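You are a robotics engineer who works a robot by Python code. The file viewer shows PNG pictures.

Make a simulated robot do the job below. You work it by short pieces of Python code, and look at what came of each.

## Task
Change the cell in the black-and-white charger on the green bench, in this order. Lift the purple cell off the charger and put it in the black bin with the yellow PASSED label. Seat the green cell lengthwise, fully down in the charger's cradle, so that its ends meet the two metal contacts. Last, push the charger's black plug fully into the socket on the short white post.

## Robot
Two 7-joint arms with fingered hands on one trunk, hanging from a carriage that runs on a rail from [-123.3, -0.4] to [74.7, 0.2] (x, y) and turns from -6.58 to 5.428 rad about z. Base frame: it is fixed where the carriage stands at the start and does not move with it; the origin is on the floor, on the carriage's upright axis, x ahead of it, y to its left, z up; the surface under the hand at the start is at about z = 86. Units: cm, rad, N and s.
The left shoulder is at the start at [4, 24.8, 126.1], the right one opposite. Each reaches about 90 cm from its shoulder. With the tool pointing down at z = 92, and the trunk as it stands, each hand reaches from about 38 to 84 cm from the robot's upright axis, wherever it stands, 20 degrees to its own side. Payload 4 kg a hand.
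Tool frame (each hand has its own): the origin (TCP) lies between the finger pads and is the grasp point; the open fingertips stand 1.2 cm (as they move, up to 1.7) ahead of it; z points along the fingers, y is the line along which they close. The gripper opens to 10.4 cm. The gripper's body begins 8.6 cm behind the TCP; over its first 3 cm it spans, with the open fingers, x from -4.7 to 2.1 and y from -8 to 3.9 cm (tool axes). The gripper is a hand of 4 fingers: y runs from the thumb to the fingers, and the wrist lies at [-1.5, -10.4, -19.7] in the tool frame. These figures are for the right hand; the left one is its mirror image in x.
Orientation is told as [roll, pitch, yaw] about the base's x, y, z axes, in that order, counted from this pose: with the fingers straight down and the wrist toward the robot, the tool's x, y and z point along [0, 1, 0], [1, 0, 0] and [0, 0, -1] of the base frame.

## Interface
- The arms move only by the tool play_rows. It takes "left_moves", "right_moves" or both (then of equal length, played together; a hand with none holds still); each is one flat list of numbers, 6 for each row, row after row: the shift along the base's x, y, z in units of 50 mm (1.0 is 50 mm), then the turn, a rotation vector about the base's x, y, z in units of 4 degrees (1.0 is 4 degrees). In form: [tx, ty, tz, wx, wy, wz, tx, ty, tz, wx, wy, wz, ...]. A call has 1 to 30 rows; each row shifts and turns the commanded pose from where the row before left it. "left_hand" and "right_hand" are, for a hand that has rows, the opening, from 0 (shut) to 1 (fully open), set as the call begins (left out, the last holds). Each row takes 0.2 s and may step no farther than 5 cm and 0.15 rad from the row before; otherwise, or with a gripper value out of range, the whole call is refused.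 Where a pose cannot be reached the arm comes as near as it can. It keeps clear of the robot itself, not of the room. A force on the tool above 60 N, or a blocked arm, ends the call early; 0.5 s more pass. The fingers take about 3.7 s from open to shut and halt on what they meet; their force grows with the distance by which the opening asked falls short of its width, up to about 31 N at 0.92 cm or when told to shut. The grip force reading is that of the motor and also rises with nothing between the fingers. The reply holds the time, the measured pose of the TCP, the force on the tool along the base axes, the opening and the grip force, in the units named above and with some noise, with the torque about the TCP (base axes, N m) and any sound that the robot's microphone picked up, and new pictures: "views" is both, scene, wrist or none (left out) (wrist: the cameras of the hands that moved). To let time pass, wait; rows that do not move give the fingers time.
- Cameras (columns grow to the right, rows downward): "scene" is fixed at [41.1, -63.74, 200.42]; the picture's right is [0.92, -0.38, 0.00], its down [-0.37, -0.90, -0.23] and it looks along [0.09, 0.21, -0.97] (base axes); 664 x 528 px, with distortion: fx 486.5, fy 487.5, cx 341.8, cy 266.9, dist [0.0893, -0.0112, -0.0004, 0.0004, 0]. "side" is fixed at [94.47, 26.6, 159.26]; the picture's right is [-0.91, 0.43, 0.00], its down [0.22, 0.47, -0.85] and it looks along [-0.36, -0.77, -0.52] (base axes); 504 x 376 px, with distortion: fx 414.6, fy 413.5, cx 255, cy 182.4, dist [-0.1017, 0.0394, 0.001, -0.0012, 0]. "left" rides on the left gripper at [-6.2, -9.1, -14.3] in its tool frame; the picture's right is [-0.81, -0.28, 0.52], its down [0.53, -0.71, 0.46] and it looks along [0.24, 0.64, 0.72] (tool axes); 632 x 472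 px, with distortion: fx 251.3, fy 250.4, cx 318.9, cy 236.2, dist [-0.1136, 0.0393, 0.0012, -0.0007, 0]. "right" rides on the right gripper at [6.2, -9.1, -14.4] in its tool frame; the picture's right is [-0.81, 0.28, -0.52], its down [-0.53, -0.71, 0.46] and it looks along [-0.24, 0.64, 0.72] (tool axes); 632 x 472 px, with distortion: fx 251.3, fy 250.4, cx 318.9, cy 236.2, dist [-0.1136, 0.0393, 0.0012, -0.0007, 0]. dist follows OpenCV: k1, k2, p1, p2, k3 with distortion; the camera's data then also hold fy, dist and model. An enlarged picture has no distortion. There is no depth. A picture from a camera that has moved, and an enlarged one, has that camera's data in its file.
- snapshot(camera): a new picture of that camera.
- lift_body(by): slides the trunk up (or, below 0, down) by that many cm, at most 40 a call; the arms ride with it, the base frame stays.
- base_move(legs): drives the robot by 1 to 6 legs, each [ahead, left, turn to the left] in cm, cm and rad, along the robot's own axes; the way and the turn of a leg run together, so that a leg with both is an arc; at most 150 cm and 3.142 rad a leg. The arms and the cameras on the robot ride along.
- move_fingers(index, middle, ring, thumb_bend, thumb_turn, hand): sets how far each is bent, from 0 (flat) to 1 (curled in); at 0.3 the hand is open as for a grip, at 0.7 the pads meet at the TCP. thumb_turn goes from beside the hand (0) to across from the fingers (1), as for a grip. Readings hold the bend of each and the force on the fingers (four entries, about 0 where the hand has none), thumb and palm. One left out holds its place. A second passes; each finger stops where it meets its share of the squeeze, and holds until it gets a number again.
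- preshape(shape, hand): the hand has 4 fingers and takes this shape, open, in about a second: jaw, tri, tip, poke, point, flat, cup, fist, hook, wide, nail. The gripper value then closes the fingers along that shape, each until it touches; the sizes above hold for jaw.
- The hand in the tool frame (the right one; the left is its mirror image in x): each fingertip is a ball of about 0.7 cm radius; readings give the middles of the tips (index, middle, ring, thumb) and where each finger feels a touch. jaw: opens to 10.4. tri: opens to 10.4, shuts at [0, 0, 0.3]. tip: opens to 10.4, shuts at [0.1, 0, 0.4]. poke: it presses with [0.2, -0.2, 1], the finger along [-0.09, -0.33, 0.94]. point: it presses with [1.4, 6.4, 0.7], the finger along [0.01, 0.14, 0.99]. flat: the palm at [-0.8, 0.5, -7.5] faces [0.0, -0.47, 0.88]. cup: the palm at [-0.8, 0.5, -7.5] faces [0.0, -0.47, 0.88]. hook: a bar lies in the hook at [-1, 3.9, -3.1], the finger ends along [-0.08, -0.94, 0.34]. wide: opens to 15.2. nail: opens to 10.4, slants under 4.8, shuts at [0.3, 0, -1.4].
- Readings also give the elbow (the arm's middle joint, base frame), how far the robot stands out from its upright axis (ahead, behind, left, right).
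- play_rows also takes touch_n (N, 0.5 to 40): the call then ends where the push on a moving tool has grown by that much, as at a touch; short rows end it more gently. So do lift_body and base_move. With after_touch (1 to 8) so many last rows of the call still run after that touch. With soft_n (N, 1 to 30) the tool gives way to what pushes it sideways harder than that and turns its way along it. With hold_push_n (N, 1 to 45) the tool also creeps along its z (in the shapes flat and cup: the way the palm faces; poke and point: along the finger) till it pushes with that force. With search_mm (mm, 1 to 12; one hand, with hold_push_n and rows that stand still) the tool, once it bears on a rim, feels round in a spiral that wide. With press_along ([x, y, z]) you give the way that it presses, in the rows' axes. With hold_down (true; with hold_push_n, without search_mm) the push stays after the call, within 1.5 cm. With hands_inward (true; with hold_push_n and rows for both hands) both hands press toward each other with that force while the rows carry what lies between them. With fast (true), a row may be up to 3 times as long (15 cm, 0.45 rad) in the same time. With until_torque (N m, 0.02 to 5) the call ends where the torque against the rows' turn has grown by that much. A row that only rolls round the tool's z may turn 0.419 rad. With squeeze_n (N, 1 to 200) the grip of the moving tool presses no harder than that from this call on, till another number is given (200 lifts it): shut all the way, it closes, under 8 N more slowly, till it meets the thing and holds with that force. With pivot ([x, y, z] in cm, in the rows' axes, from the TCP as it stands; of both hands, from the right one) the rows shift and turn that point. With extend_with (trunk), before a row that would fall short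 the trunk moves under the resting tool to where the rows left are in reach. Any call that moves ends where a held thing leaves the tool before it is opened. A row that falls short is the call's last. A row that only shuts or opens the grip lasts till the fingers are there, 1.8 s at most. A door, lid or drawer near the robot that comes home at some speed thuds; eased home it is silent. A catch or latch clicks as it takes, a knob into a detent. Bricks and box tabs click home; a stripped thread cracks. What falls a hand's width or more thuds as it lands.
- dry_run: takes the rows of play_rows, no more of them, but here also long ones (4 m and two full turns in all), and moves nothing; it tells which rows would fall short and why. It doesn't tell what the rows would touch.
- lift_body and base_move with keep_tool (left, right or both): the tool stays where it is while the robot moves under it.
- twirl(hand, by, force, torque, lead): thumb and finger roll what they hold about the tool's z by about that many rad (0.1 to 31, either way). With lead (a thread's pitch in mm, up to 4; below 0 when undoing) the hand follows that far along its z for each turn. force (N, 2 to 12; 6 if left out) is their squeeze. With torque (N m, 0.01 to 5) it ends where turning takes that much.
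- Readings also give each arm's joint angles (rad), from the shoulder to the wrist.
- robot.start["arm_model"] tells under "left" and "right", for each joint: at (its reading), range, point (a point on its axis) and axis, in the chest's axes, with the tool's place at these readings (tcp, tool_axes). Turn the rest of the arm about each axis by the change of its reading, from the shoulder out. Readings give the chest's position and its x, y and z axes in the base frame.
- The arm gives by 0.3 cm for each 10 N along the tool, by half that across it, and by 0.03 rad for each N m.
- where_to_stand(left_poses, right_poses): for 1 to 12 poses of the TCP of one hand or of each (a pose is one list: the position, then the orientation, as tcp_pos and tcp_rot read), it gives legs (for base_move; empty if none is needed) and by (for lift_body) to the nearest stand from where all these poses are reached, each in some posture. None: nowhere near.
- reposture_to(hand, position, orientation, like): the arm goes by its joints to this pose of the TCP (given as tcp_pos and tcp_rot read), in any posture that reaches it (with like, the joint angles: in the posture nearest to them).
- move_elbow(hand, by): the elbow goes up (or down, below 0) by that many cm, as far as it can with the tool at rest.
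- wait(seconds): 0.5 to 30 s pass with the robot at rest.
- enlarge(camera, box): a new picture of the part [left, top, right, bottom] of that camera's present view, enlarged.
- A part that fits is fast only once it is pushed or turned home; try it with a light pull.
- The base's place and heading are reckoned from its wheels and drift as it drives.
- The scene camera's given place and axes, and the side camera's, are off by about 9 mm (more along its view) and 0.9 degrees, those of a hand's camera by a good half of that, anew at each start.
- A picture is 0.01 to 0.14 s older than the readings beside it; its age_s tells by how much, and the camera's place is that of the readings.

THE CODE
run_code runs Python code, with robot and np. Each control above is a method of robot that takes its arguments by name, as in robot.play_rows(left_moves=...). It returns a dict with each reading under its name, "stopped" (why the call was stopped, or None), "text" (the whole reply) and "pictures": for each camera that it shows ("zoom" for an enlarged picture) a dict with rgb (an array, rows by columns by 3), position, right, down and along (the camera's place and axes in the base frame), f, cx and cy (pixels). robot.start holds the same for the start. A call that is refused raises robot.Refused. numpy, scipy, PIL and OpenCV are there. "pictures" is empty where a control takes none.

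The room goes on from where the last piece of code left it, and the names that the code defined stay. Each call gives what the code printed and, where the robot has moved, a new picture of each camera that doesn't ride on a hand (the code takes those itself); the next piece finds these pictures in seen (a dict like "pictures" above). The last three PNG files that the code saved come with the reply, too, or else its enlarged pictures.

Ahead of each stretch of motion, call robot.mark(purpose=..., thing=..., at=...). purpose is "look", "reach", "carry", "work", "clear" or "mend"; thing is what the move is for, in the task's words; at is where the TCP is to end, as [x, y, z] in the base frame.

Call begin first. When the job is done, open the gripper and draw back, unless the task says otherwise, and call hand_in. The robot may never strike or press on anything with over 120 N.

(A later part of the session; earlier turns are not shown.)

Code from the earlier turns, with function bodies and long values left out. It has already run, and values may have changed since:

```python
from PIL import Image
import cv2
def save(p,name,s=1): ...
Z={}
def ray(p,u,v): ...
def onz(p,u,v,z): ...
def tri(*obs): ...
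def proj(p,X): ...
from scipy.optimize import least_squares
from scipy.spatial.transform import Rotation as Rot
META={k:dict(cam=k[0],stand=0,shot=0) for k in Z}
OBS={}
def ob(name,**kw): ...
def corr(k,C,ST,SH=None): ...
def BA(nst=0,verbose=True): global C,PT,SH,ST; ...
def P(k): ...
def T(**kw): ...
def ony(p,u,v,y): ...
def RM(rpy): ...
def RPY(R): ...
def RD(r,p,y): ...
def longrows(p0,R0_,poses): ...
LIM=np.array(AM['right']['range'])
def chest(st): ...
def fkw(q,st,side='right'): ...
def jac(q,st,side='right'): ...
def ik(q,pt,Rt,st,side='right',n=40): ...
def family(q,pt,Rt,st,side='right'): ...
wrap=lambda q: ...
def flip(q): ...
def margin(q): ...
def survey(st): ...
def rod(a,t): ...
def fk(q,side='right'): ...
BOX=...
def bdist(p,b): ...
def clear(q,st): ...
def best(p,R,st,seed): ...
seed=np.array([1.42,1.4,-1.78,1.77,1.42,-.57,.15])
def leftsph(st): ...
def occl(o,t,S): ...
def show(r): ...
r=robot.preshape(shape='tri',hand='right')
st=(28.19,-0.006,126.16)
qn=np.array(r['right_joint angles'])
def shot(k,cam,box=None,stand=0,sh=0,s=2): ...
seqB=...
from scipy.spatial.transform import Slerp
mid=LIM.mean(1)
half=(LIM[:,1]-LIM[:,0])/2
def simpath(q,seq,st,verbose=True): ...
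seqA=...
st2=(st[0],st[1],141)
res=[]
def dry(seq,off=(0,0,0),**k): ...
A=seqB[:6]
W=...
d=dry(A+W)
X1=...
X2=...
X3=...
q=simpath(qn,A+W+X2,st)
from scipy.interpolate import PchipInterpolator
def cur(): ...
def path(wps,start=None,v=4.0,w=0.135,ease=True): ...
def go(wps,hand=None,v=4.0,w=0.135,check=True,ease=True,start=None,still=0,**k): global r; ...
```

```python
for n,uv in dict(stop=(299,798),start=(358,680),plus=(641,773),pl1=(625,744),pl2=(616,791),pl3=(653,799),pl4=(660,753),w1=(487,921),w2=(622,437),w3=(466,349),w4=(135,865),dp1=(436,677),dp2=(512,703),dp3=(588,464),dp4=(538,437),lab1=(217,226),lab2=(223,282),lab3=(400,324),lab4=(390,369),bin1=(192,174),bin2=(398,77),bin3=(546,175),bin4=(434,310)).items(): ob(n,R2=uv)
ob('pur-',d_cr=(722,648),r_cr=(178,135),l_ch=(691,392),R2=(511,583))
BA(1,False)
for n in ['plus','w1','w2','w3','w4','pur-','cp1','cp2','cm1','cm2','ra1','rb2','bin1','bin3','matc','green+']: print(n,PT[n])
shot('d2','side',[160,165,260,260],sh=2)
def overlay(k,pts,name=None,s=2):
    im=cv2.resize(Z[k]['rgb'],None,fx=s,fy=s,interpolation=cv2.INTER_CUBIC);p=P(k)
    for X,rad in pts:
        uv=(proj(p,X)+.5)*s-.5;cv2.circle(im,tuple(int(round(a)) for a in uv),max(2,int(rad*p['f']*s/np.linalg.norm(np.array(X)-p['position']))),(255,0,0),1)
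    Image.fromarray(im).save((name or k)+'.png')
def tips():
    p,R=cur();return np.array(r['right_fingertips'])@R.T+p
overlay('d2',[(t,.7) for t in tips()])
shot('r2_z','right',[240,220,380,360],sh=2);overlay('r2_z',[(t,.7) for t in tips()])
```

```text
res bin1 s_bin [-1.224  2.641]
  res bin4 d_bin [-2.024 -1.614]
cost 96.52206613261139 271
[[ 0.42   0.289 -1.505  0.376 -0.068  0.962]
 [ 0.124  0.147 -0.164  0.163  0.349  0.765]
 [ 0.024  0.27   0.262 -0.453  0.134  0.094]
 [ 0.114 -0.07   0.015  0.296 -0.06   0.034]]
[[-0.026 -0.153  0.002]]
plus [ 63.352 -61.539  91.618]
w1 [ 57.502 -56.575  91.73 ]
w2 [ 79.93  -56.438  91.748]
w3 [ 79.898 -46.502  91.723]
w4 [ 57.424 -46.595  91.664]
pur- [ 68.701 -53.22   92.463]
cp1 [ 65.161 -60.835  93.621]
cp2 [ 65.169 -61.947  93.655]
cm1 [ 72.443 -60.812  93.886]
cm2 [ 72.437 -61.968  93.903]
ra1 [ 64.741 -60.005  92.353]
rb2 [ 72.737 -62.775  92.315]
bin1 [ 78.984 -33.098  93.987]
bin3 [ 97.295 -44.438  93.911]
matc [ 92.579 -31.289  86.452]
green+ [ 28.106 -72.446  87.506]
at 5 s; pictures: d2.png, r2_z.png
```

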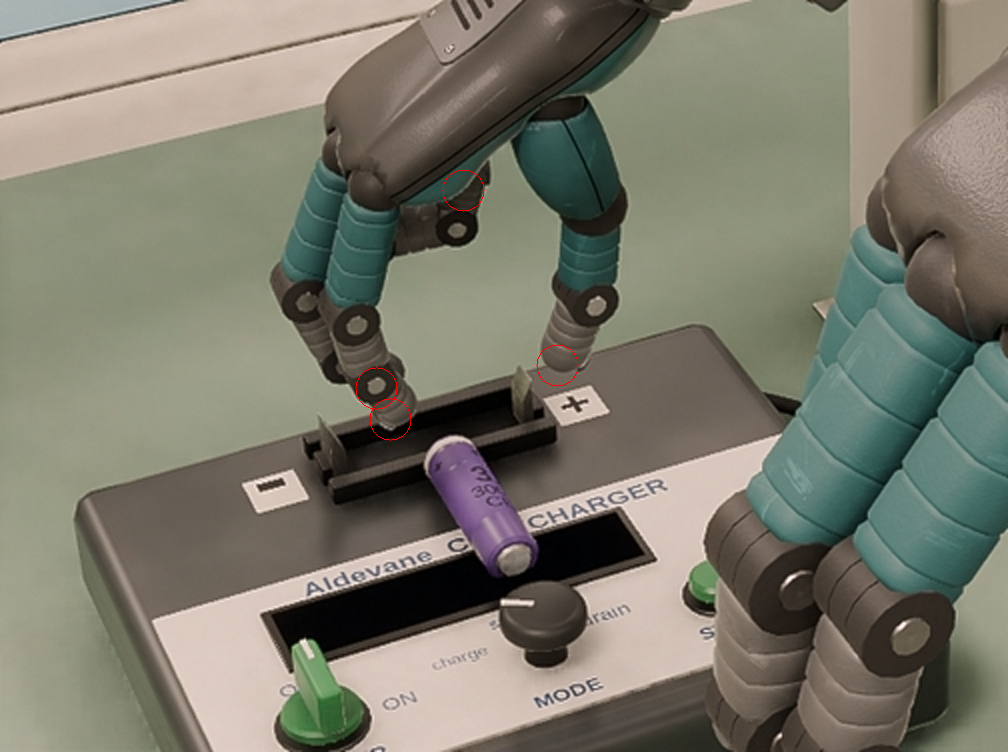

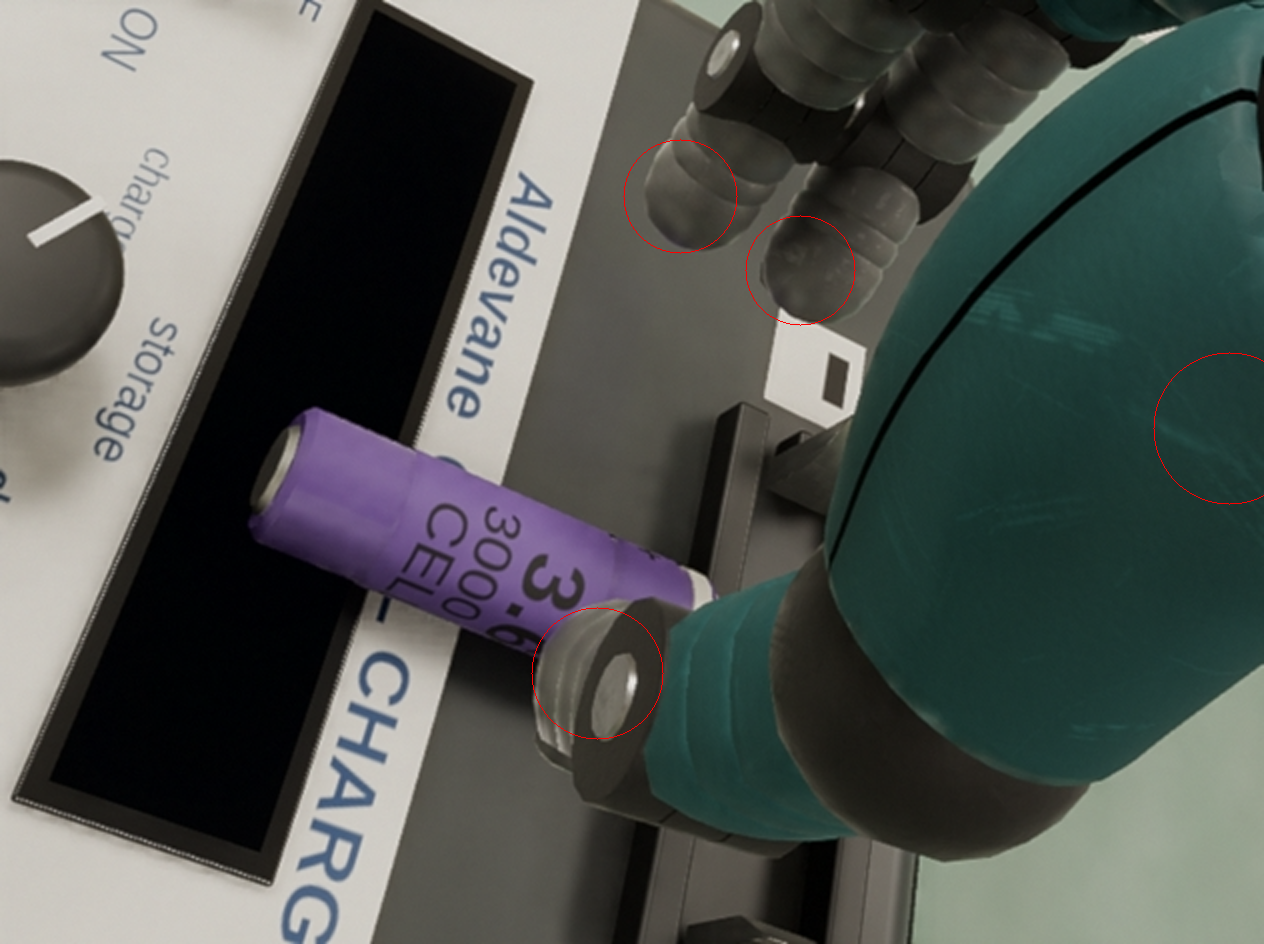

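```python
FIX=[];ZFIX=[]
tp=tips()
def fix(k,uv,X,sg=.07): FIX.append((k,(np.array(uv)+.5)/2-.5,np.array(X),sg))
fix('r2_z',(702,195),tp[0]);fix('r2_z',(820,268),tp[1]);fix('d2',(562,351),tp[3],.12);fix('d2',(396,408),tp[0],.12)
for n,uv in dict(dp1=(10,799),dp2=(273,887),dp3=(534,80),mi3=(764,400)).items(): ob(n,r2_z=uv)
ob('pur-',r2_z=(273,470))
def BA(nst=1,names_out=()):
    global C,ST,SH,PT
    names=[n for n in OBS if len(OBS[n])>1]
    keys=sorted({k for n in names for k in OBS[n]}|{f[0] for f in FIX})
    shots=sorted({(META[k]['cam'],META[k]['shot']) for k in keys if META[k]['cam'] in 'lr'})
    X0=np.array([PT[n] if n in PT else tri(*[(P(k),*uv) for k,uv in OBS[n].items()])[0] for n in names])
    n1=24+3*nst;n2=n1+6*len(shots)
    IDX={k:[i for i,n in enumerate(names) if k in OBS[n]] for k in keys};UV={k:np.array([OBS[names[i]][k] for i in IDX[k]]) for k in keys}
    def un(x): return x[:24].reshape(4,6),x[24:n1].reshape(-1,3),dict(zip(shots,x[n1:n2].reshape(-1,6))),x[n2:].reshape(-1,3)
    def f(x,rep=False):
        C,ST,SH,X=un(x);Pk={k:corr(k,C,ST,SH) for k in keys};r=[]
        for k in keys:
            if not IDX[k]: continue
            xx=X[IDX[k]];dist=np.linalg.norm(xx-Pk[k]['position'],axis=1)
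            e=(proj(Pk[k],xx).T-UV[k])/np.hypot(0.7,0.025*Pk[k]['f']/dist)[:,None];r.append(e.ravel())
            if rep:
                for i,ee in zip(IDX[k],e):
                    if np.linalg.norm(ee)>3: print('  res',names[i],k,ee)
        for k,uv,xx,sg in FIX:
            e=(proj(Pk[k],xx)-uv)/(sg*Pk[k]['f']/np.linalg.norm(xx-Pk[k]['position']));r.append(e)
            if rep: print('  fix',k,(e*sg).round(2))
        for n,ax,val,sg in ZFIX: r.append([(X[names.index(n)][ax]-val)/sg])
        for i in range(4):
            s=1 if i<2 else .55
            r+=[C[i,:3]/(np.array([.5,.5,.8])*s),C[i,3:]/(0.009*s)]
        for s in ST: r.append(s/np.array([.6,.4,.01]))
        for s in SH.values(): r+=[s[:3]/.06,s[3:]/.0015]
        return np.concatenate(r)
    sol=least_squares(f,np.r_[C.ravel(),np.zeros(n2-24),X0.ravel()],x_scale='jac')
    C,ST,SH,X=un(sol.x);PT=dict(zip(names,X));f(sol.x,True)
    print('cost',round(sol.cost),len(sol.fun)-len(sol.x));print(np.c_[C[:,:3],np.degrees(C[:,3:])]);print(ST)
    sd=np.sqrt(np.diag(np.linalg.inv(sol.jac.T@sol.jac)))[n2:].reshape(-1,3)
    for n in names_out: print(n,PT[n].round(2),sd[names.index(n)].round(2))
BA(1,['plus','w1','w2','pur-','cp1','cp2','cm1','cm2','ra1','rb2','bin1','bin3','matc','green+'])
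print(onz(P('s_cr'),585/2,345/2,PT['pur-'][2]))
```

```text
fix r2_z [-0.04 -0.  ]
  fix r2_z [0.01 0.03]
  fix d2 [-0.04  0.05]
  fix d2 [-0.07 -0.04]
cost 101 289
[[ 0.502  0.323 -1.236  0.4   -0.059  0.958]
 [ 0.046  0.387 -0.188  0.082  0.332  0.758]
 [ 0.105  0.354  0.597 -0.445  0.087  0.113]
 [-0.087 -0.032  0.356  0.317 -0.063  0.047]]
[[-0.055 -0.155  0.002]]
plus [ 63.51 -61.5   91.19] [0.07 0.08 0.1 ]
w1 [ 57.65 -56.53  91.3 ] [0.07 0.08 0.11]
w2 [ 80.11 -56.39  91.33] [0.08 0.08 0.1 ]
pur- [ 68.86 -53.18  92.04] [0.06 0.07 0.1 ]
cp1 [ 65.32 -60.8   93.2 ] [0.07 0.08 0.1 ]
cp2 [ 65.33 -61.91  93.23] [0.07 0.08 0.1 ]
cm1 [ 72.61 -60.78  93.47] [0.07 0.07 0.09]
cm2 [ 72.6  -61.93  93.48] [0.07 0.07 0.09]
ra1 [ 64.9  -59.97  91.93] [0.07 0.08 0.1 ]
rb2 [ 72.91 -62.74  91.89] [0.07 0.08 0.1 ]
bin1 [ 79.15 -33.02  93.6 ] [0.09 0.08 0.11]
bin3 [ 97.49 -44.38  93.51] [0.11 0.1  0.11]
matc [ 92.77 -31.21  86.05] [0.12 0.11 0.14]
green+ [ 28.21 -72.43  87.03] [0.13 0.15 0.17]
[ 68.9   -59.527  92.043]
at 5 s; pictures: none, as the robot has not moved
```

```python
robot.mark(purpose='reach',thing='purple cell',at=[68.87,-56.55,92.35])
go([([68.87,-56.55,92.35],RD(0,0,0))],v=1.5,touch_n=4)
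if not r['stopped']:
    r=robot.play_rows(right_moves=[0]*6,right_hand=0,squeeze_n=12);print(r['text'][r['text'].find('right_tcp_pos'):])
shot('r3_z','right',[240,220,380,360],sh=3);shot('d3','side',[170,185,245,255],sh=3)
```

```text
stopped None t 8.2
  right_tcp_pos [68.84, -56.48, 92.33]
  right_tcp_rot [0.002, -0.004, -0.003]
  right_contact_force [0.2, 0.1, 0.3]
  right_torque [-0.03, 0.0, -0.02]
  right_grip_width 4.35
  right_grip_force 0.1
  right_shape tri
  right_bend [0.53, 0.53, 0.95, 0.53, 1.0]
  right_finger forces [0.0, 0.0, 0.0, 0.1, 0.0, 0.0]
  right_fingertips [[0.93, 2.91, 0.32], [-0.9, 2.95, 0.33], [-2.45, -0.73, -5.55], [0.02, -2.87, 0.23]]
  right_joint angles [0.51, 1.868, -1.124, 1.892, -1.611, 0.29, -2.967]
  right_elbow [29.83, -56.45, 132.53]
  robot x, y, heading [28.38, 0.1, -0.006]
  chest position [28.19, 0.1, 126.16]
right_tcp_pos: [68.85, -56.48, 92.32]
right_tcp_rot: [0.002, -0.004, -0.003]
right_contact_force: [-0.1, 0.1, 0.2]
right_mean force: [-0.12, 0.35, 0.14]
right_torque: [0.0, 0.0, 0.0]
right_grip_width: 1.29
right_grip_force: 11.9
right_shape: tri
right_bend: [0.66, 0.67, 0.99, 0.63, 1.0]
right_finger forces: [5.8, 5.1, 0.0, 0.1, 10.9, 0.1]
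right_fingertips: [[0.81, 1.13, 0.37], [-0.84, 1.16, 0.4], [-2.51, -0.71, -6.17], [-0.05, -1.58, 0.31]]
right_touch: [[0.75, 0.57, 0.44], [-0.95, 0.72, 0.38], -, [-0.05, -1.09, 0.29]]
right_joint angles: [0.51, 1.868, -1.124, 1.892, -1.613, 0.29, -2.965]
right_elbow: [29.83, -56.45, 132.53]
right joints allow a turn about the tool's z of: [0.0, 0.0]
trunk travel left (down, up): [-38.3, 38.0]
robot x, y, heading: [28.38, 0.1, -0.006]
stands out: [52.8, 9.4, 32.0, 64.5]
chest position: [28.19, 0.1, 126.16]
chest axes: [[1.0, -0.0059, 0.0], [0.0059, 1.0, 0.0], [0.0, 0.0, 1.0]]
at 10 s; pictures: scene, side, r3_z.png, d3.png
```

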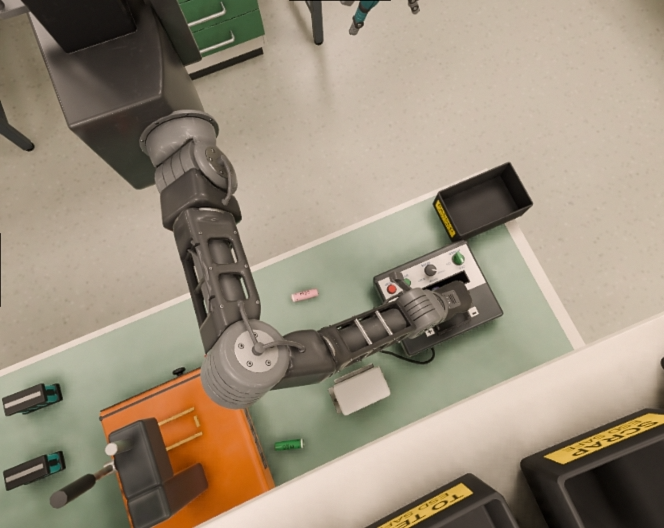

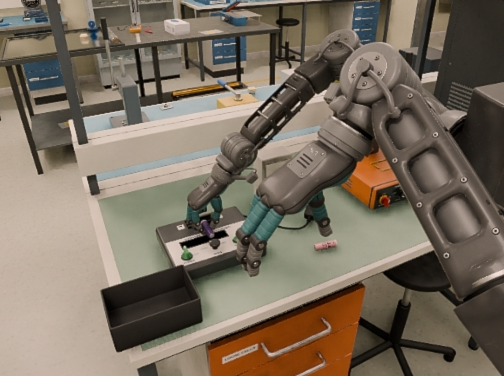

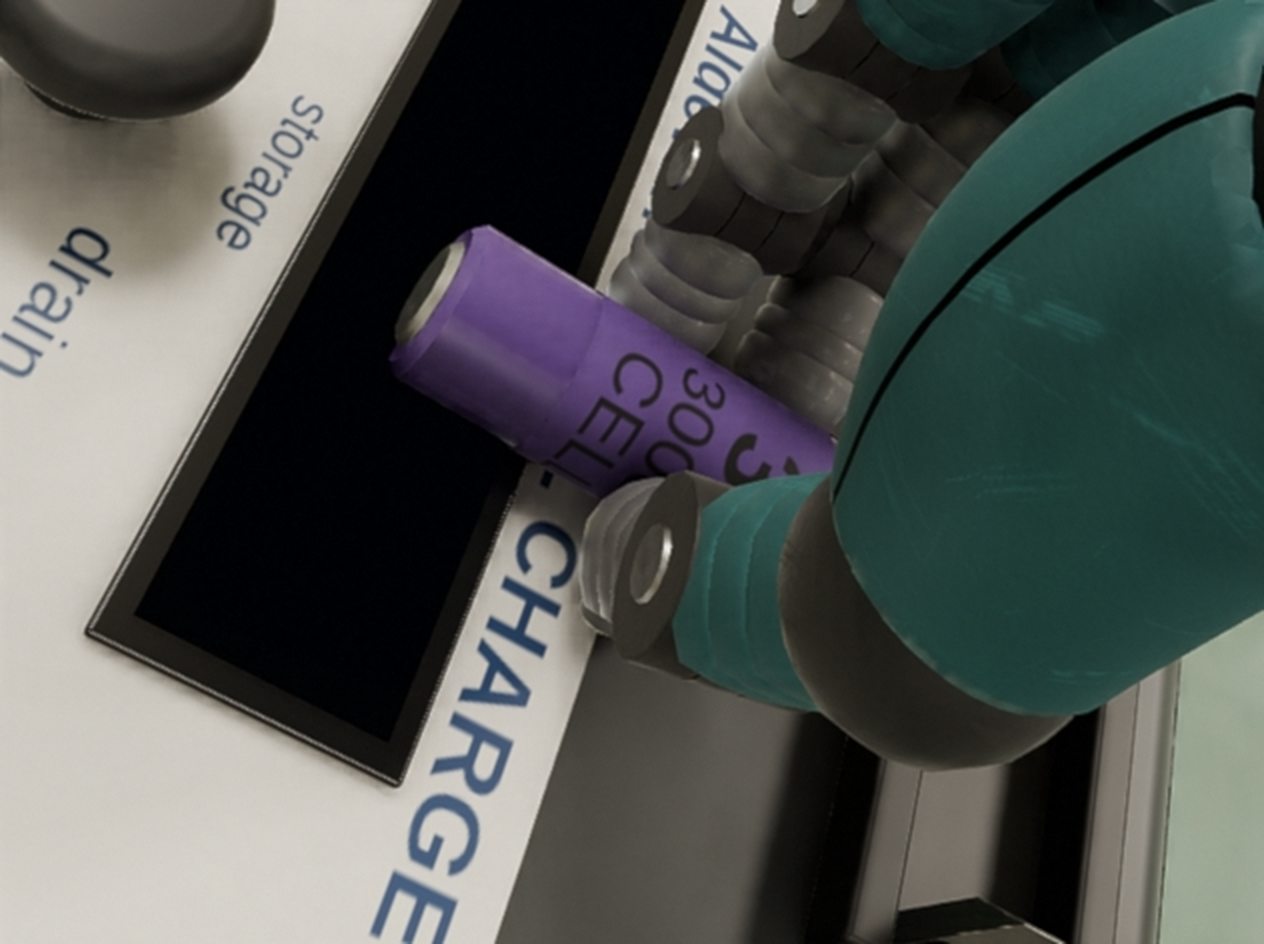

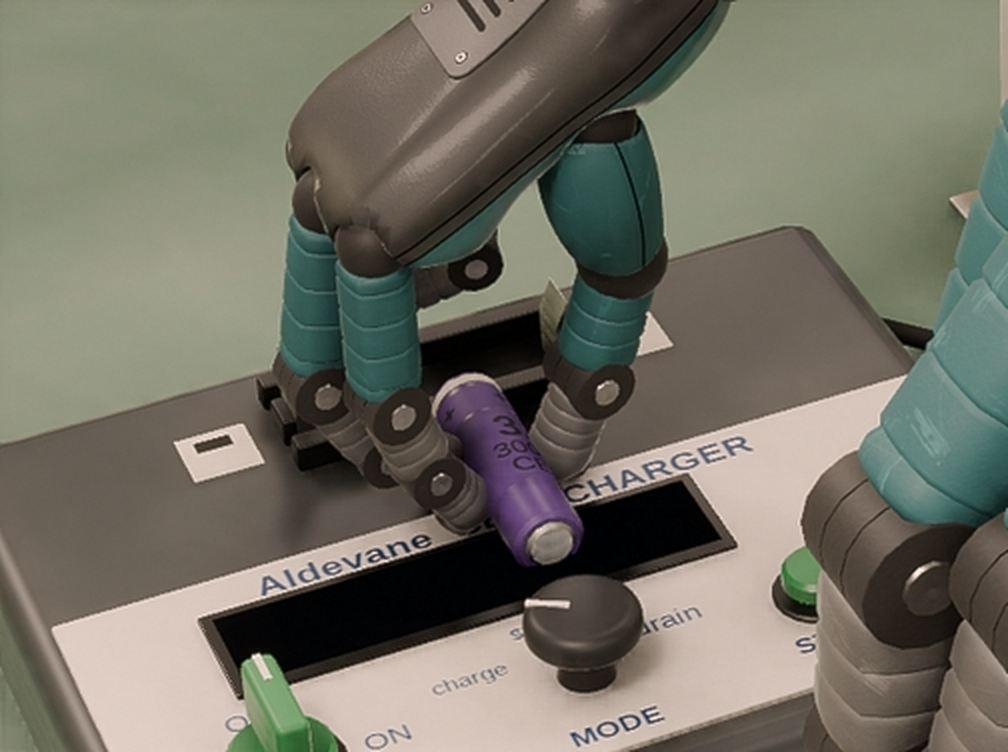

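```python
robot.mark(purpose='carry',thing='purple cell',at=[88,-38.7,87.7])
ok=go([([69.1,-56.1,96],RD(0,0,-4)),([76,-49.5,99],RD(0,0,-7)),([86.5,-39.7,97.5],RD(0,0,-1)),([88,-38.7,94],RD(0,0,0)),([88,-38.7,88.8],RD(0,0,0))],v=3.2)
if ok and not r['stopped']:
    go([([88,-38.7,87.5],RD(0,0,0))],v=.4,touch_n=2.5,ease=False)
shot('R4','right',sh=4);shot('d4','side',[90,235,220,365],sh=4)
```

```text
stopped None t 13.5
  right_tcp_pos [87.94, -38.71, 88.87]
  right_tcp_rot [-0.003, 0.005, 0.009]
  right_contact_force [-0.7, -0.3, -0.2]
  right_torque [0.02, 0.03, 0.04]
  right_grip_width 1.32
  right_grip_force 11.7
  right_shape tri
  right_bend [0.67, 0.67, 1.0, 0.63, 1.0]
  right_finger forces [5.8, 5.2, 0.0, 0.1, 11.0, 0.0]
  right_fingertips [[0.81, 1.13, 0.37], [-0.84, 1.16, 0.4], [-2.49, -0.47, -6.57], [-0.05, -1.58, 0.31]]
  right_touch [[0.8, 0.71, 0.39], [-0.79, 0.66, 0.36], None, [0.0, -1.09, 0.24]]
  right_joint angles [0.665, 1.058, -0.86, 1.621, -2.295, 0.901, -2.597]
  right_elbow [44.52, -51.7, 113.22]
  robot x, y, heading [28.38, 0.1, -0.006]
  chest position [28.18, 0.11, 126.21]
stopped stopped in row 4 (right hand): the force on the tool changed by as much as was asked; the commanded pose now lies on the row's line, as far along as the tool got t 15.1
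  right_tcp_pos [87.99, -38.61, 87.83]
  right_tcp_rot [0.0, 0.004, -0.005]
  right_contact_force [-1.3, -0.2, 0.1]
  right_torque [0.0, -0.01, -0.03]
  right_grip_width 1.32
  right_grip_force 11.9
  right_shape tri
  right_bend [0.67, 0.67, 1.0, 0.63, 1.0]
  right_finger forces [6.0, 5.2, 0.1, 0.0, 11.4, 0.1]
  right_fingertips [[0.81, 1.13, 0.37], [-0.84, 1.16, 0.4], [-2.49, -0.47, -6.57], [-0.05, -1.58, 0.31]]
  right_touch [[0.78, 0.71, 0.42], [-0.95, 0.73, 0.32], None, [-0.03, -1.13, 0.29]]
  right_joint angles [0.653, 1.045, -0.867, 1.602, -2.313, 0.88, -2.585]
  right_elbow [44.55, -51.65, 112.9]
  robot x, y, heading [28.38, 0.1, -0.006]
  chest position [28.19, 0.1, 126.21]
at 15 s; pictures: scene, side, R4.png, d4.png
```

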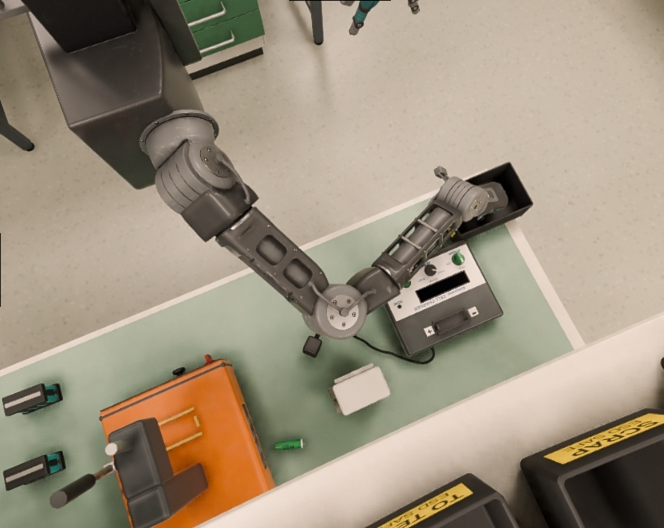

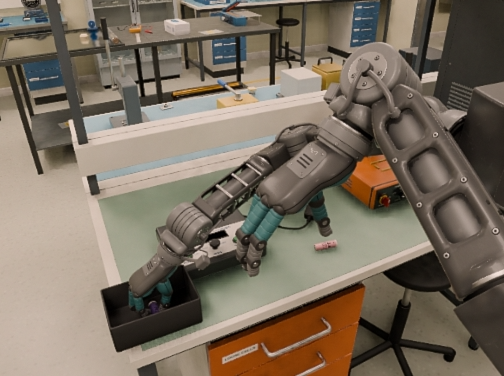

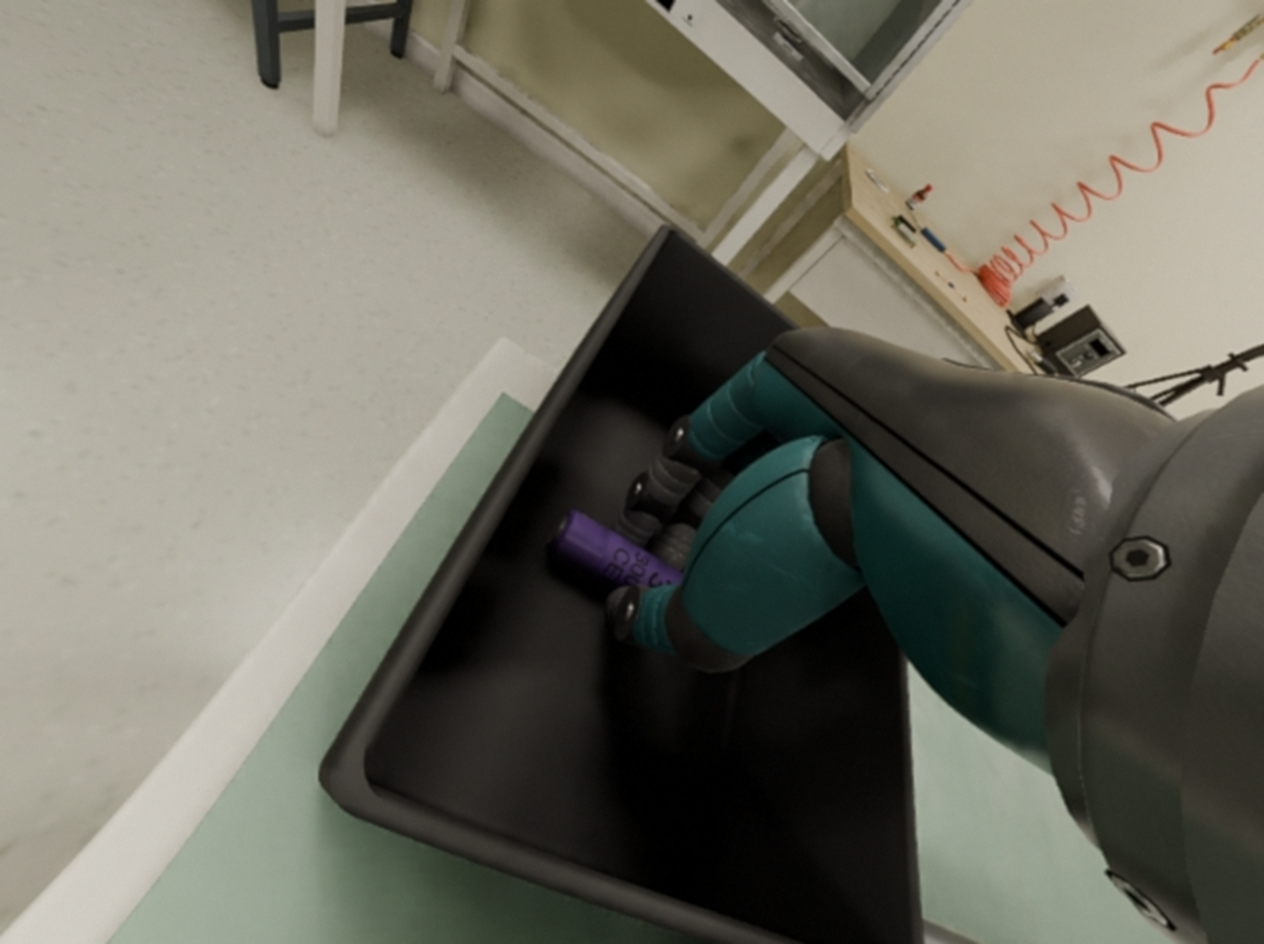

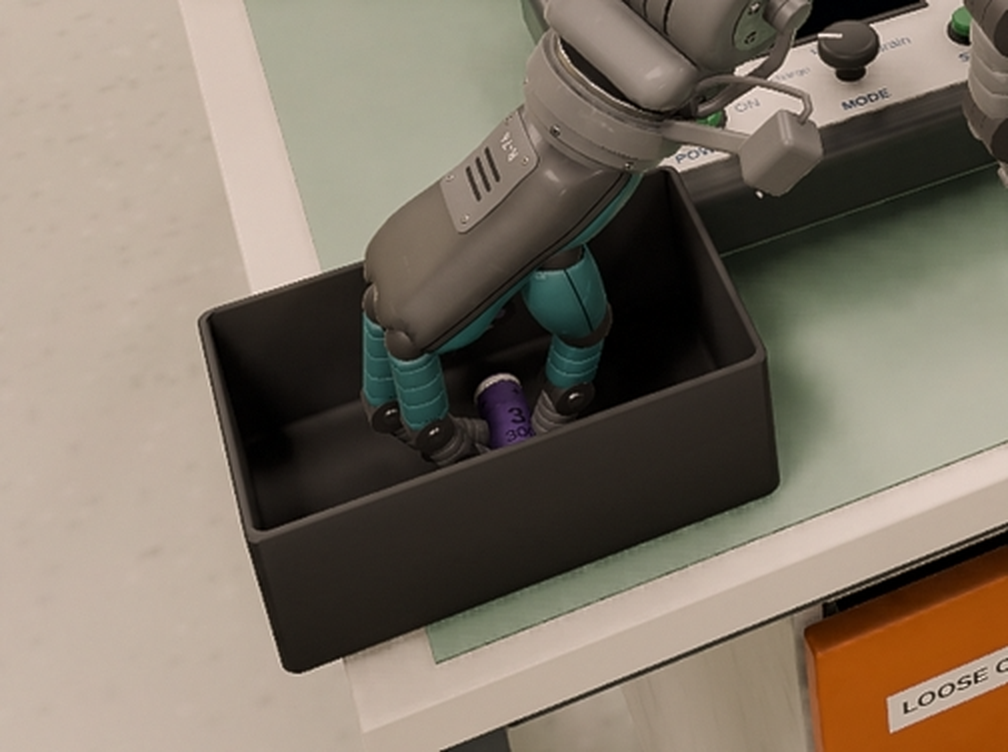

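```python
robot.mark(purpose='clear',thing='purple cell',at=[88,-38.6,97.8])
r=robot.play_rows(right_moves=[0]*6,right_hand=0.40)
r=robot.lift_body(by=10);show(r)
def stand(): return (r['chest position'][0],r['robot x, y, heading'][2],r['chest position'][2])
st=stand()
gp=T(s_green=(436,281,1),d_plug=(203,87,1))[0];gm=T(s_green=(219,303,1),d_plug=(302,79,1))[0]
print(gp,gm,(gp+gm)/2,np.degrees(np.arctan2(*(gp-gm)[1::-1])))
print('post',T(s_plug=(508,275,1),d_post=(298,190)),T(s_plug=(355,493,1),d_post=(447,88)),'welder',T(s_press=(920,188),d_press=(420,618)))
W=[([77,-46,101],RD(0,12,-70)),([64,-52,102],RD(0,22,-140)),([50,-54,103],RD(0,15,-205)),([35,-57,102],RD(0,3,-258)),([26.5,-67,98],RD(0,0,-283)),([25.1,-71.4,93],RD(0,0,72))]
dry(W+[([25.1,-71.4,87.3],RD(0,0,72))])
q=simpath(np.array(r['right_joint angles']),W+[([25.1,-71.4,87.3],RD(0,0,72))],st)
HS=[((0.9,2.9,.3),.9),((-.9,2.9,.3),.9),((0,-2.9,.3),.9),((0,4.5,-3),2.2),((0,-4.3,-2.5),1.2),((0,-4.5,-6),2),((-3,1,-3.5),2.2),((-1,2,-8),3.6),((-1,-3,-12),4),((-1.5,-7.1,-15.3),4.5),((-1.5,-10.4,-19.7),6),((6.2,-9.1,-14.4),1.5),((6.6,-10.2,-15.6),2.6)]
BOX.update(post=([38.5,-70.2,86],[49.2,-62.7,104.3]),wbase=([-9,-82,86],[20,-48,94.6]),whead=([2,-72.5,94],[9.3,-55,117]),charger=([56.5,-65,86],[81,-43.5,93.7]),bin=([78.9,-44.7,86],[97.8,-32.7,93.7]),shelf=([-80,-105,140],[95,-70,170]),table=([-80,-100,80],[96,-30,86.05]))
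def handclear(poses,skip=()):
    out={}
    for p,R in poses:
        for t,rad in HS:
            x=np.array(p)+R@np.array(t)
            for n,b in BOX.items():
                if n in skip: continue
                d=float(bdist(x,b)-rad)
                if d<out.get(n,(99,))[0]: out[n]=(round(d,1),t)
    print({n:v for n,v in out.items() if v[0]<10})
handclear(path(W));print(len(path(W)))
shot('s5','scene',[420,150,545,255],sh=5,s=1)
```

```text
stopped None t 18.3
  right_tcp_pos [87.99, -38.58, 97.57]
  right_tcp_rot [0.0, 0.004, -0.005]
  right_contact_force [1.0, 0.1, -0.7]
  right_torque [0.03, 0.01, 0.01]
  right_grip_width 4.12
  right_grip_force 0.1
  right_shape tri
  right_bend [0.54, 0.54, 0.95, 0.54, 1.0]
  right_finger forces [0.0, 0.2, 0.0, 0.0, 0.0, 0.1]
  right_fingertips [[0.79, 2.76, 0.33], [-0.87, 2.82, 0.46], [-2.54, -0.78, -5.53], [-0.01, -2.9, 0.34]]
  right_joint angles [0.656, 1.047, -0.874, 1.602, -2.313, 0.876, -2.581]
  right_elbow [44.71, -51.77, 123.02]
  robot x, y, heading [28.38, 0.1, -0.006]
  chest position [28.23, 0.19, 136.22]
[ 28.18 -72.41  87.05] [ 22.02 -70.45  87.02] [ 25.1   -71.43   87.035] -17.65012421993007
post (array([ 48.47, -64.15, 103.99]), [0.07, 0.07]) (array([ 39.26, -69.46, 103.82]), [0.05, 0.05]) welder (array([ 19.05, -50.37,  94.4 ]), [0.08, 0.08])
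every row is in reach
[ 77. -46. 101.] [  0.  12. -70.] True [ 0.79  1.26 -1.03  1.82 -2.27  1.5  -1.36] 0.44 [ 42. -55. 129.] 14.8 shelf
[ 64. -52. 102.] [   0.   22. -140.] True [ 0.72  1.65 -1.1   1.97 -1.75  1.45 -0.33] 0.46 [ 33. -57. 137.] 7.9 shelf
[ 50. -54. 103.] [ -0.  15. 155.] True [ 0.59  2.   -1.19  2.08 -1.29  1.26  0.47] 0.43 [ 27. -56. 146.] 7.1 shelf
[ 35. -57. 102.] [ -0.   3. 102.] True [ 0.6   2.22 -1.64  1.92 -0.67  1.09  0.48] 0.34 [ 22. -52. 150.] 6.7 shelf
[ 26.5 -67.   98. ] [ 0.  0. 77.] True [ 0.69  2.04 -2.03  1.37 -0.22  1.24  0.24] 0.36 [ 23. -55. 145.] 4.4 shelf
[ 25.1 -71.4  93. ] [ 0.  0. 72.] True [ 0.72  1.75 -2.35  1.    0.15  1.35  0.08] 0.22 [ 28. -57. 138.] 4.9 shelf
[ 25.1 -71.4  87.3] [ 0.  0. 72.] True [ 0.51  1.46 -2.53  0.81  0.6   1.42 -0.07] 0.03 [ 32. -57. 130.] 2.4 wbase
{'wbase': (2.7, (0, -4.3, -2.5)), 'whead': (6.1, (6.6, -10.2, -15.6)), 'post': (1.6, (0, -4.3, -2.5)), 'beam': (9.3, (-1.5, -10.4, -19.7)), 'charger': (5.0, (-0.9, 2.9, 0.3)), 'bin': (2.9, (-0.9, 2.9, 0.3)), 'table': (5.8, (0, -2.9, 0.3))}
42
at 18 s; pictures: scene, side, s5.png
```

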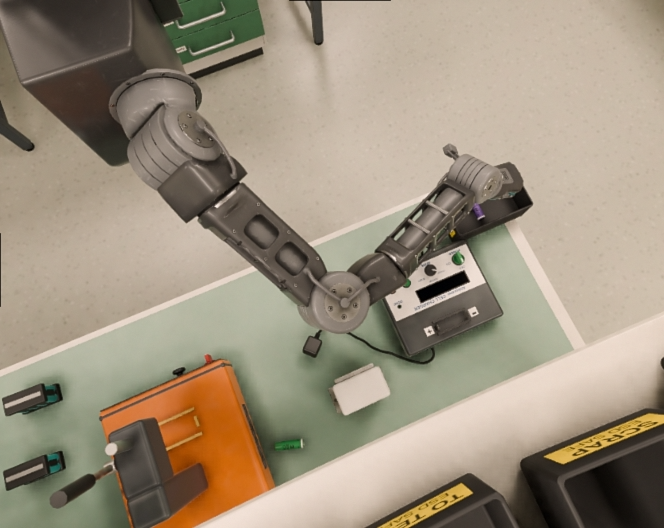

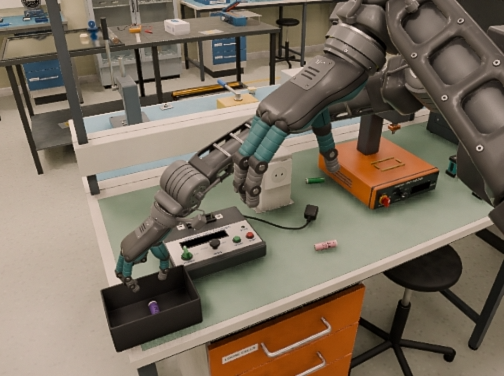

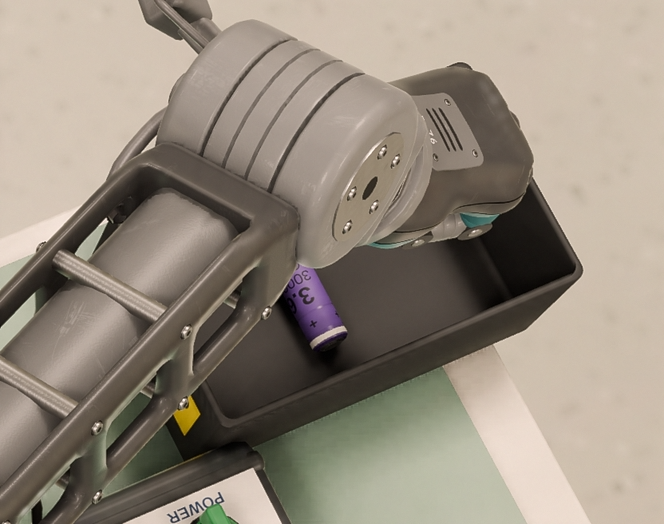

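```python
W=[([77,-45,101],RD(0,12,-70)),([64,-50,102],RD(0,22,-140)),([50,-52,103],RD(0,15,-205)),([34.5,-55,102],RD(0,3,-258)),([26.8,-67,98],RD(0,0,-283)),([25.3,-71.4,92],RD(0,0,72.4))]
handclear(path(W));d=dry(W)
if 'every row' in d['text']:
    robot.mark(purpose='reach',thing='green cell',at=[25.1,-71.4,87.3])
    go(W,w=0.145)
    shot('R6','right',sh=6);shot('d6','side',[270,120,370,215],sh=6)
```

```text
{'wbase': (2.8, (0, -4.3, -2.5)), 'whead': (6.5, (6.6, -10.2, -15.6)), 'post': (3.3, (0, -4.3, -2.5)), 'beam': (8.8, (-1.5, -10.4, -19.7)), 'charger': (5.0, (-0.9, 2.9, 0.3)), 'bin': (2.9, (-0.9, 2.9, 0.3)), 'table': (4.7, (0.9, 2.9, 0.3))}
every row is in reach
stopped None t 27.2
  right_tcp_pos [25.11, -71.48, 92.07]
  right_tcp_rot [0.002, -0.003, 1.262]
  right_contact_force [0.5, -0.2, 0.8]
  right_torque [-0.03, 0.0, 0.01]
  right_grip_width 4.12
  right_grip_force 0.1
  right_shape tri
  right_bend [0.54, 0.54, 0.95, 0.54, 1.0]
  right_finger forces [0.0, 0.0, 0.0, 0.0, 0.0, 0.0]
  right_fingertips [[0.79, 2.76, 0.33], [-0.87, 2.82, 0.46], [-2.54, -0.78, -5.53], [-0.01, -2.9, 0.34]]
  right_joint angles [0.771, 1.707, -2.442, 0.958, 0.197, 1.363, 0.061]
  right_elbow [28.39, -57.38, 136.23]
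  robot x, y, heading [28.38, 0.1, -0.006]
  chest position [28.26, 0.19, 136.26]
at 27 s; pictures: scene, side, R6.png, d6.png
```

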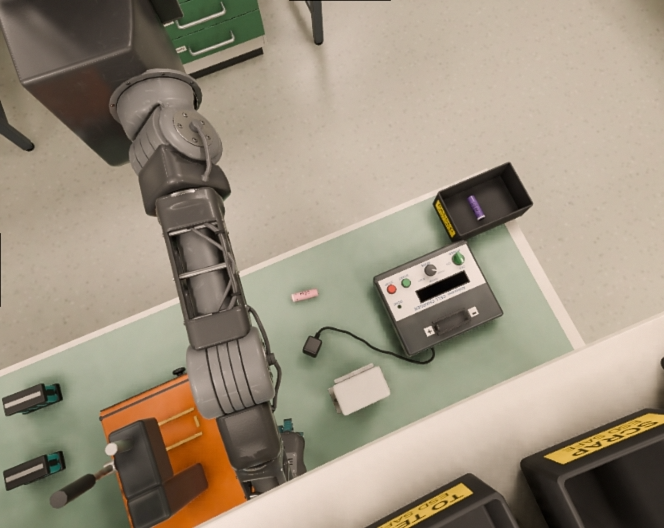

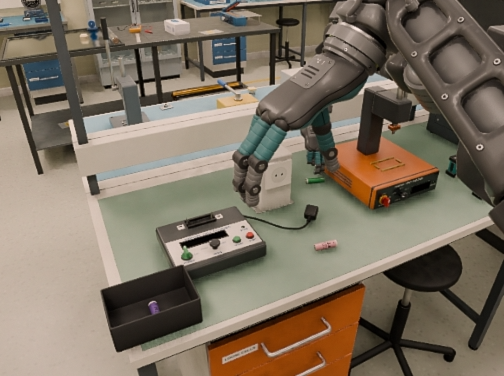

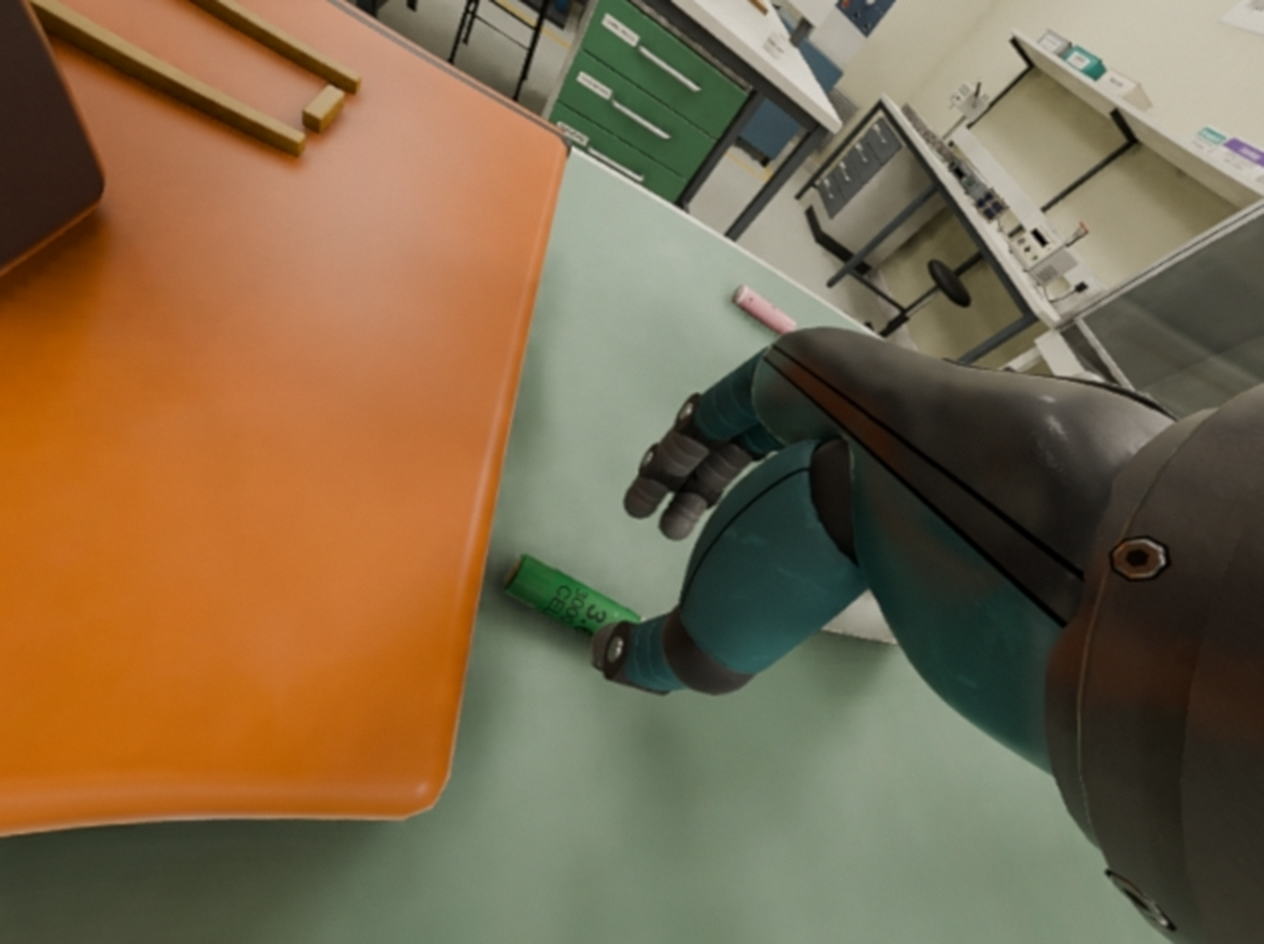

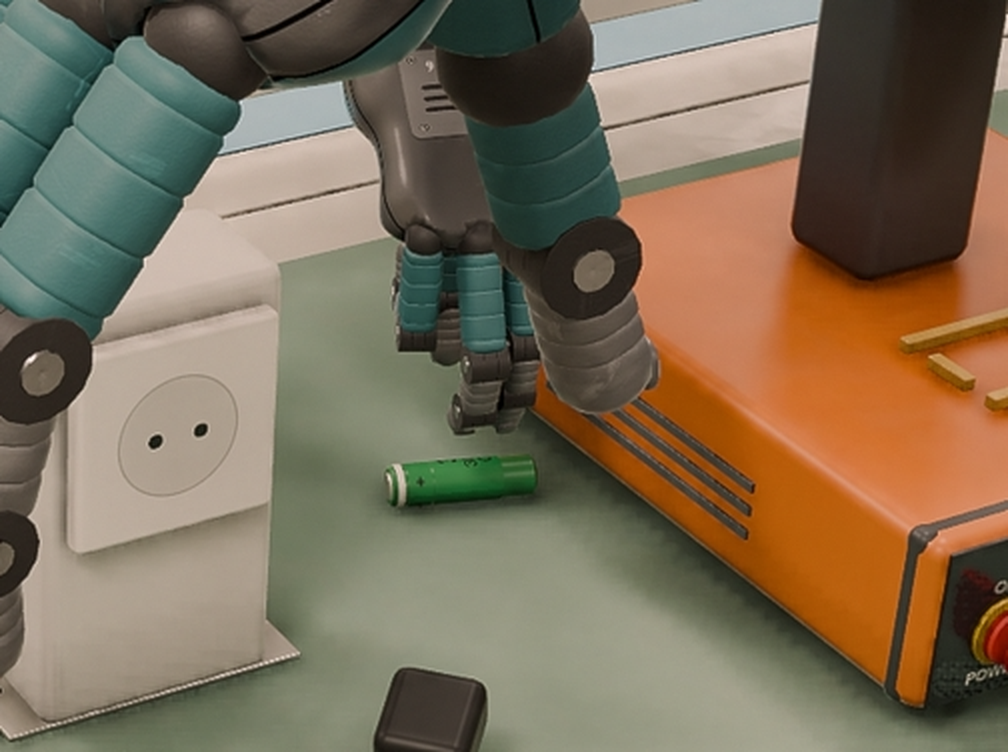

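```python
shot('r6_z','right',[240,220,380,360],sh=6)
overlay('r6_z',[(t,.7) for t in tips()]+[(gm,.9),(gm,0),(gp,.9),((gp+gm)/2,.9)])
print(onz(P('R6'),510/2,572/2,86.95))
print('welder edge',onz(P('R6'),452/2,770/2,94.0),onz(P('R6'),520/2,400/2,94.0))
```

```text
[ 21.849 -70.747  86.95 ]
welder edge [ 19.279 -78.134  94.   ] [ 19.329 -67.945  94.   ]
at 27 s; pictures: r6_z.png
```

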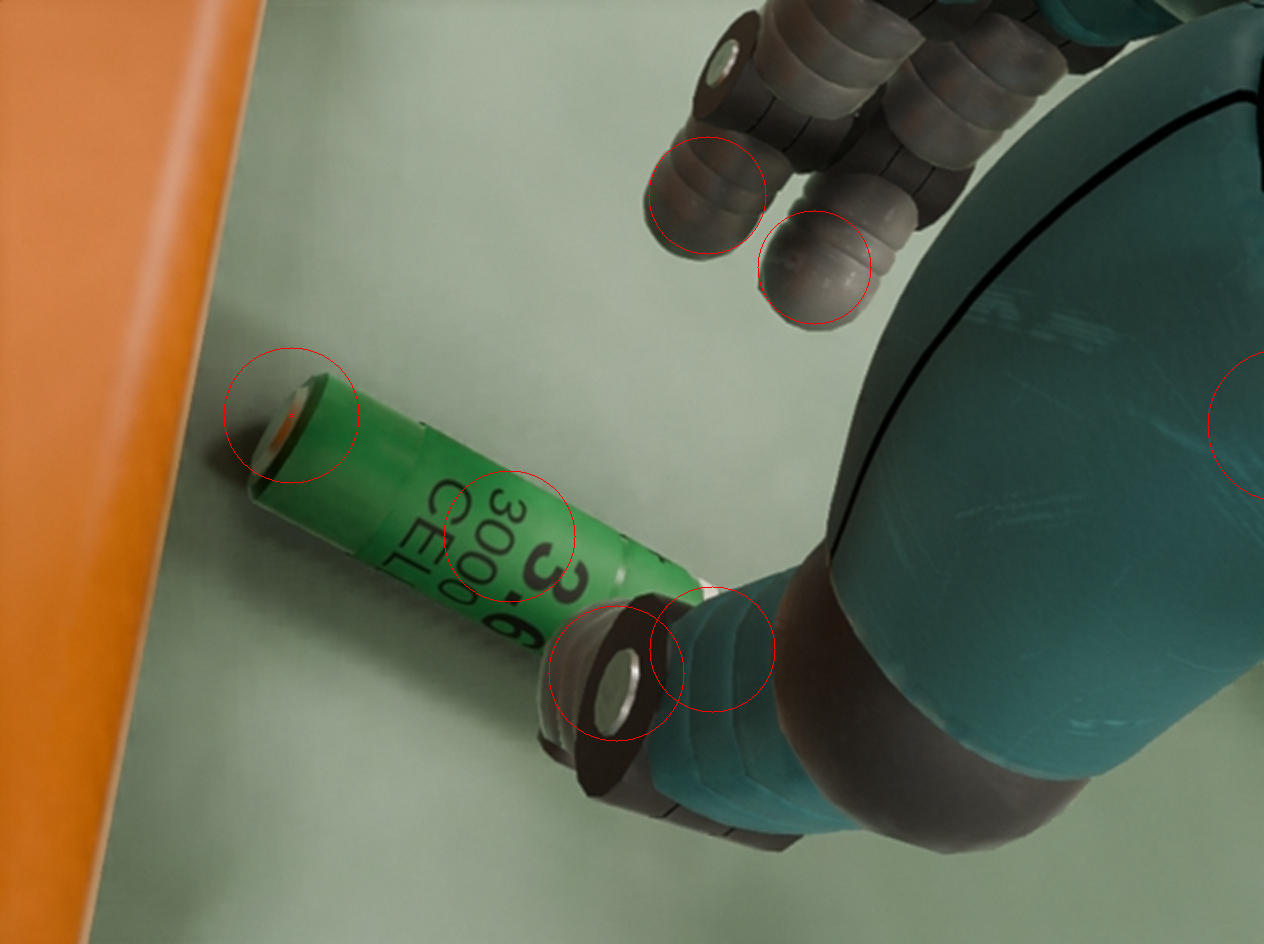

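```python
robot.mark(purpose='reach',thing='green cell',at=[24.98,-71.6,87.45])
ok=go([([24.98,-71.6,87.45],RD(0,0,72.4))],v=1.5,touch_n=4)
if ok and not r['stopped']:
    r=robot.play_rows(right_moves=[0]*6,right_hand=0,squeeze_n=14);show(r)
shot('r7_z','right',[240,220,380,360],sh=7);shot('d7','side',[290,155,345,200],sh=7)
```

```text
stopped None t 29.6
  right_tcp_pos [25.13, -71.7, 87.37]
  right_tcp_rot [0.002, -0.001, 1.262]
  right_contact_force [0.4, 0.0, -0.8]
  right_torque [0.0, -0.02, -0.01]
  right_grip_width 4.12
  right_grip_force 0.1
  right_shape tri
  right_bend [0.54, 0.54, 0.95, 0.54, 1.0]
  right_finger forces [0.1, 0.1, 0.1, 0.0, 0.1, 0.0]
  right_fingertips [[0.79, 2.76, 0.33], [-0.87, 2.82, 0.46], [-2.54, -0.78, -5.53], [-0.01, -2.9, 0.34]]
  right_joint angles [0.436, 1.464, -2.447, 0.787, 0.581, 1.431, -0.063]
  right_elbow [32.09, -56.54, 130.13]
  robot x, y, heading [28.38, 0.1, -0.006]
  chest position [28.24, 0.18, 136.19]
stopped None t 31.6
  right_tcp_pos [25.15, -71.68, 87.34]
  right_tcp_rot [0.001, -0.001, 1.264]
  right_contact_force [0.8, -0.3, 0.1]
  right_mean force [0.11, -0.03, 0.09]
  right_torque [0.0, 0.05, 0.01]
  right_grip_width 1.24
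  right_grip_force 14.6
  right_shape tri
  right_bend [0.67, 0.67, 0.99, 0.64, 1.0]
  right_finger forces [8.0, 5.4, 0.0, 0.0, 13.4, 0.0]
  right_fingertips [[0.85, 1.05, 0.39], [-0.93, 1.17, 0.21], [-2.55, -0.71, -6.02], [0.01, -1.44, 0.28]]
  right_touch [[0.79, 0.71, 0.33], [-1.04, 0.72, 0.32], None, [0.02, -0.99, 0.27]]
  right_joint angles [0.438, 1.464, -2.449, 0.787, 0.581, 1.431, -0.063]
  right_elbow [32.09, -56.54, 130.13]
  robot x, y, heading [28.38, 0.1, -0.006]
  chest position [28.25, 0.19, 136.19]
at 32 s; pictures: scene, side, r7_z.png, d7.png
```

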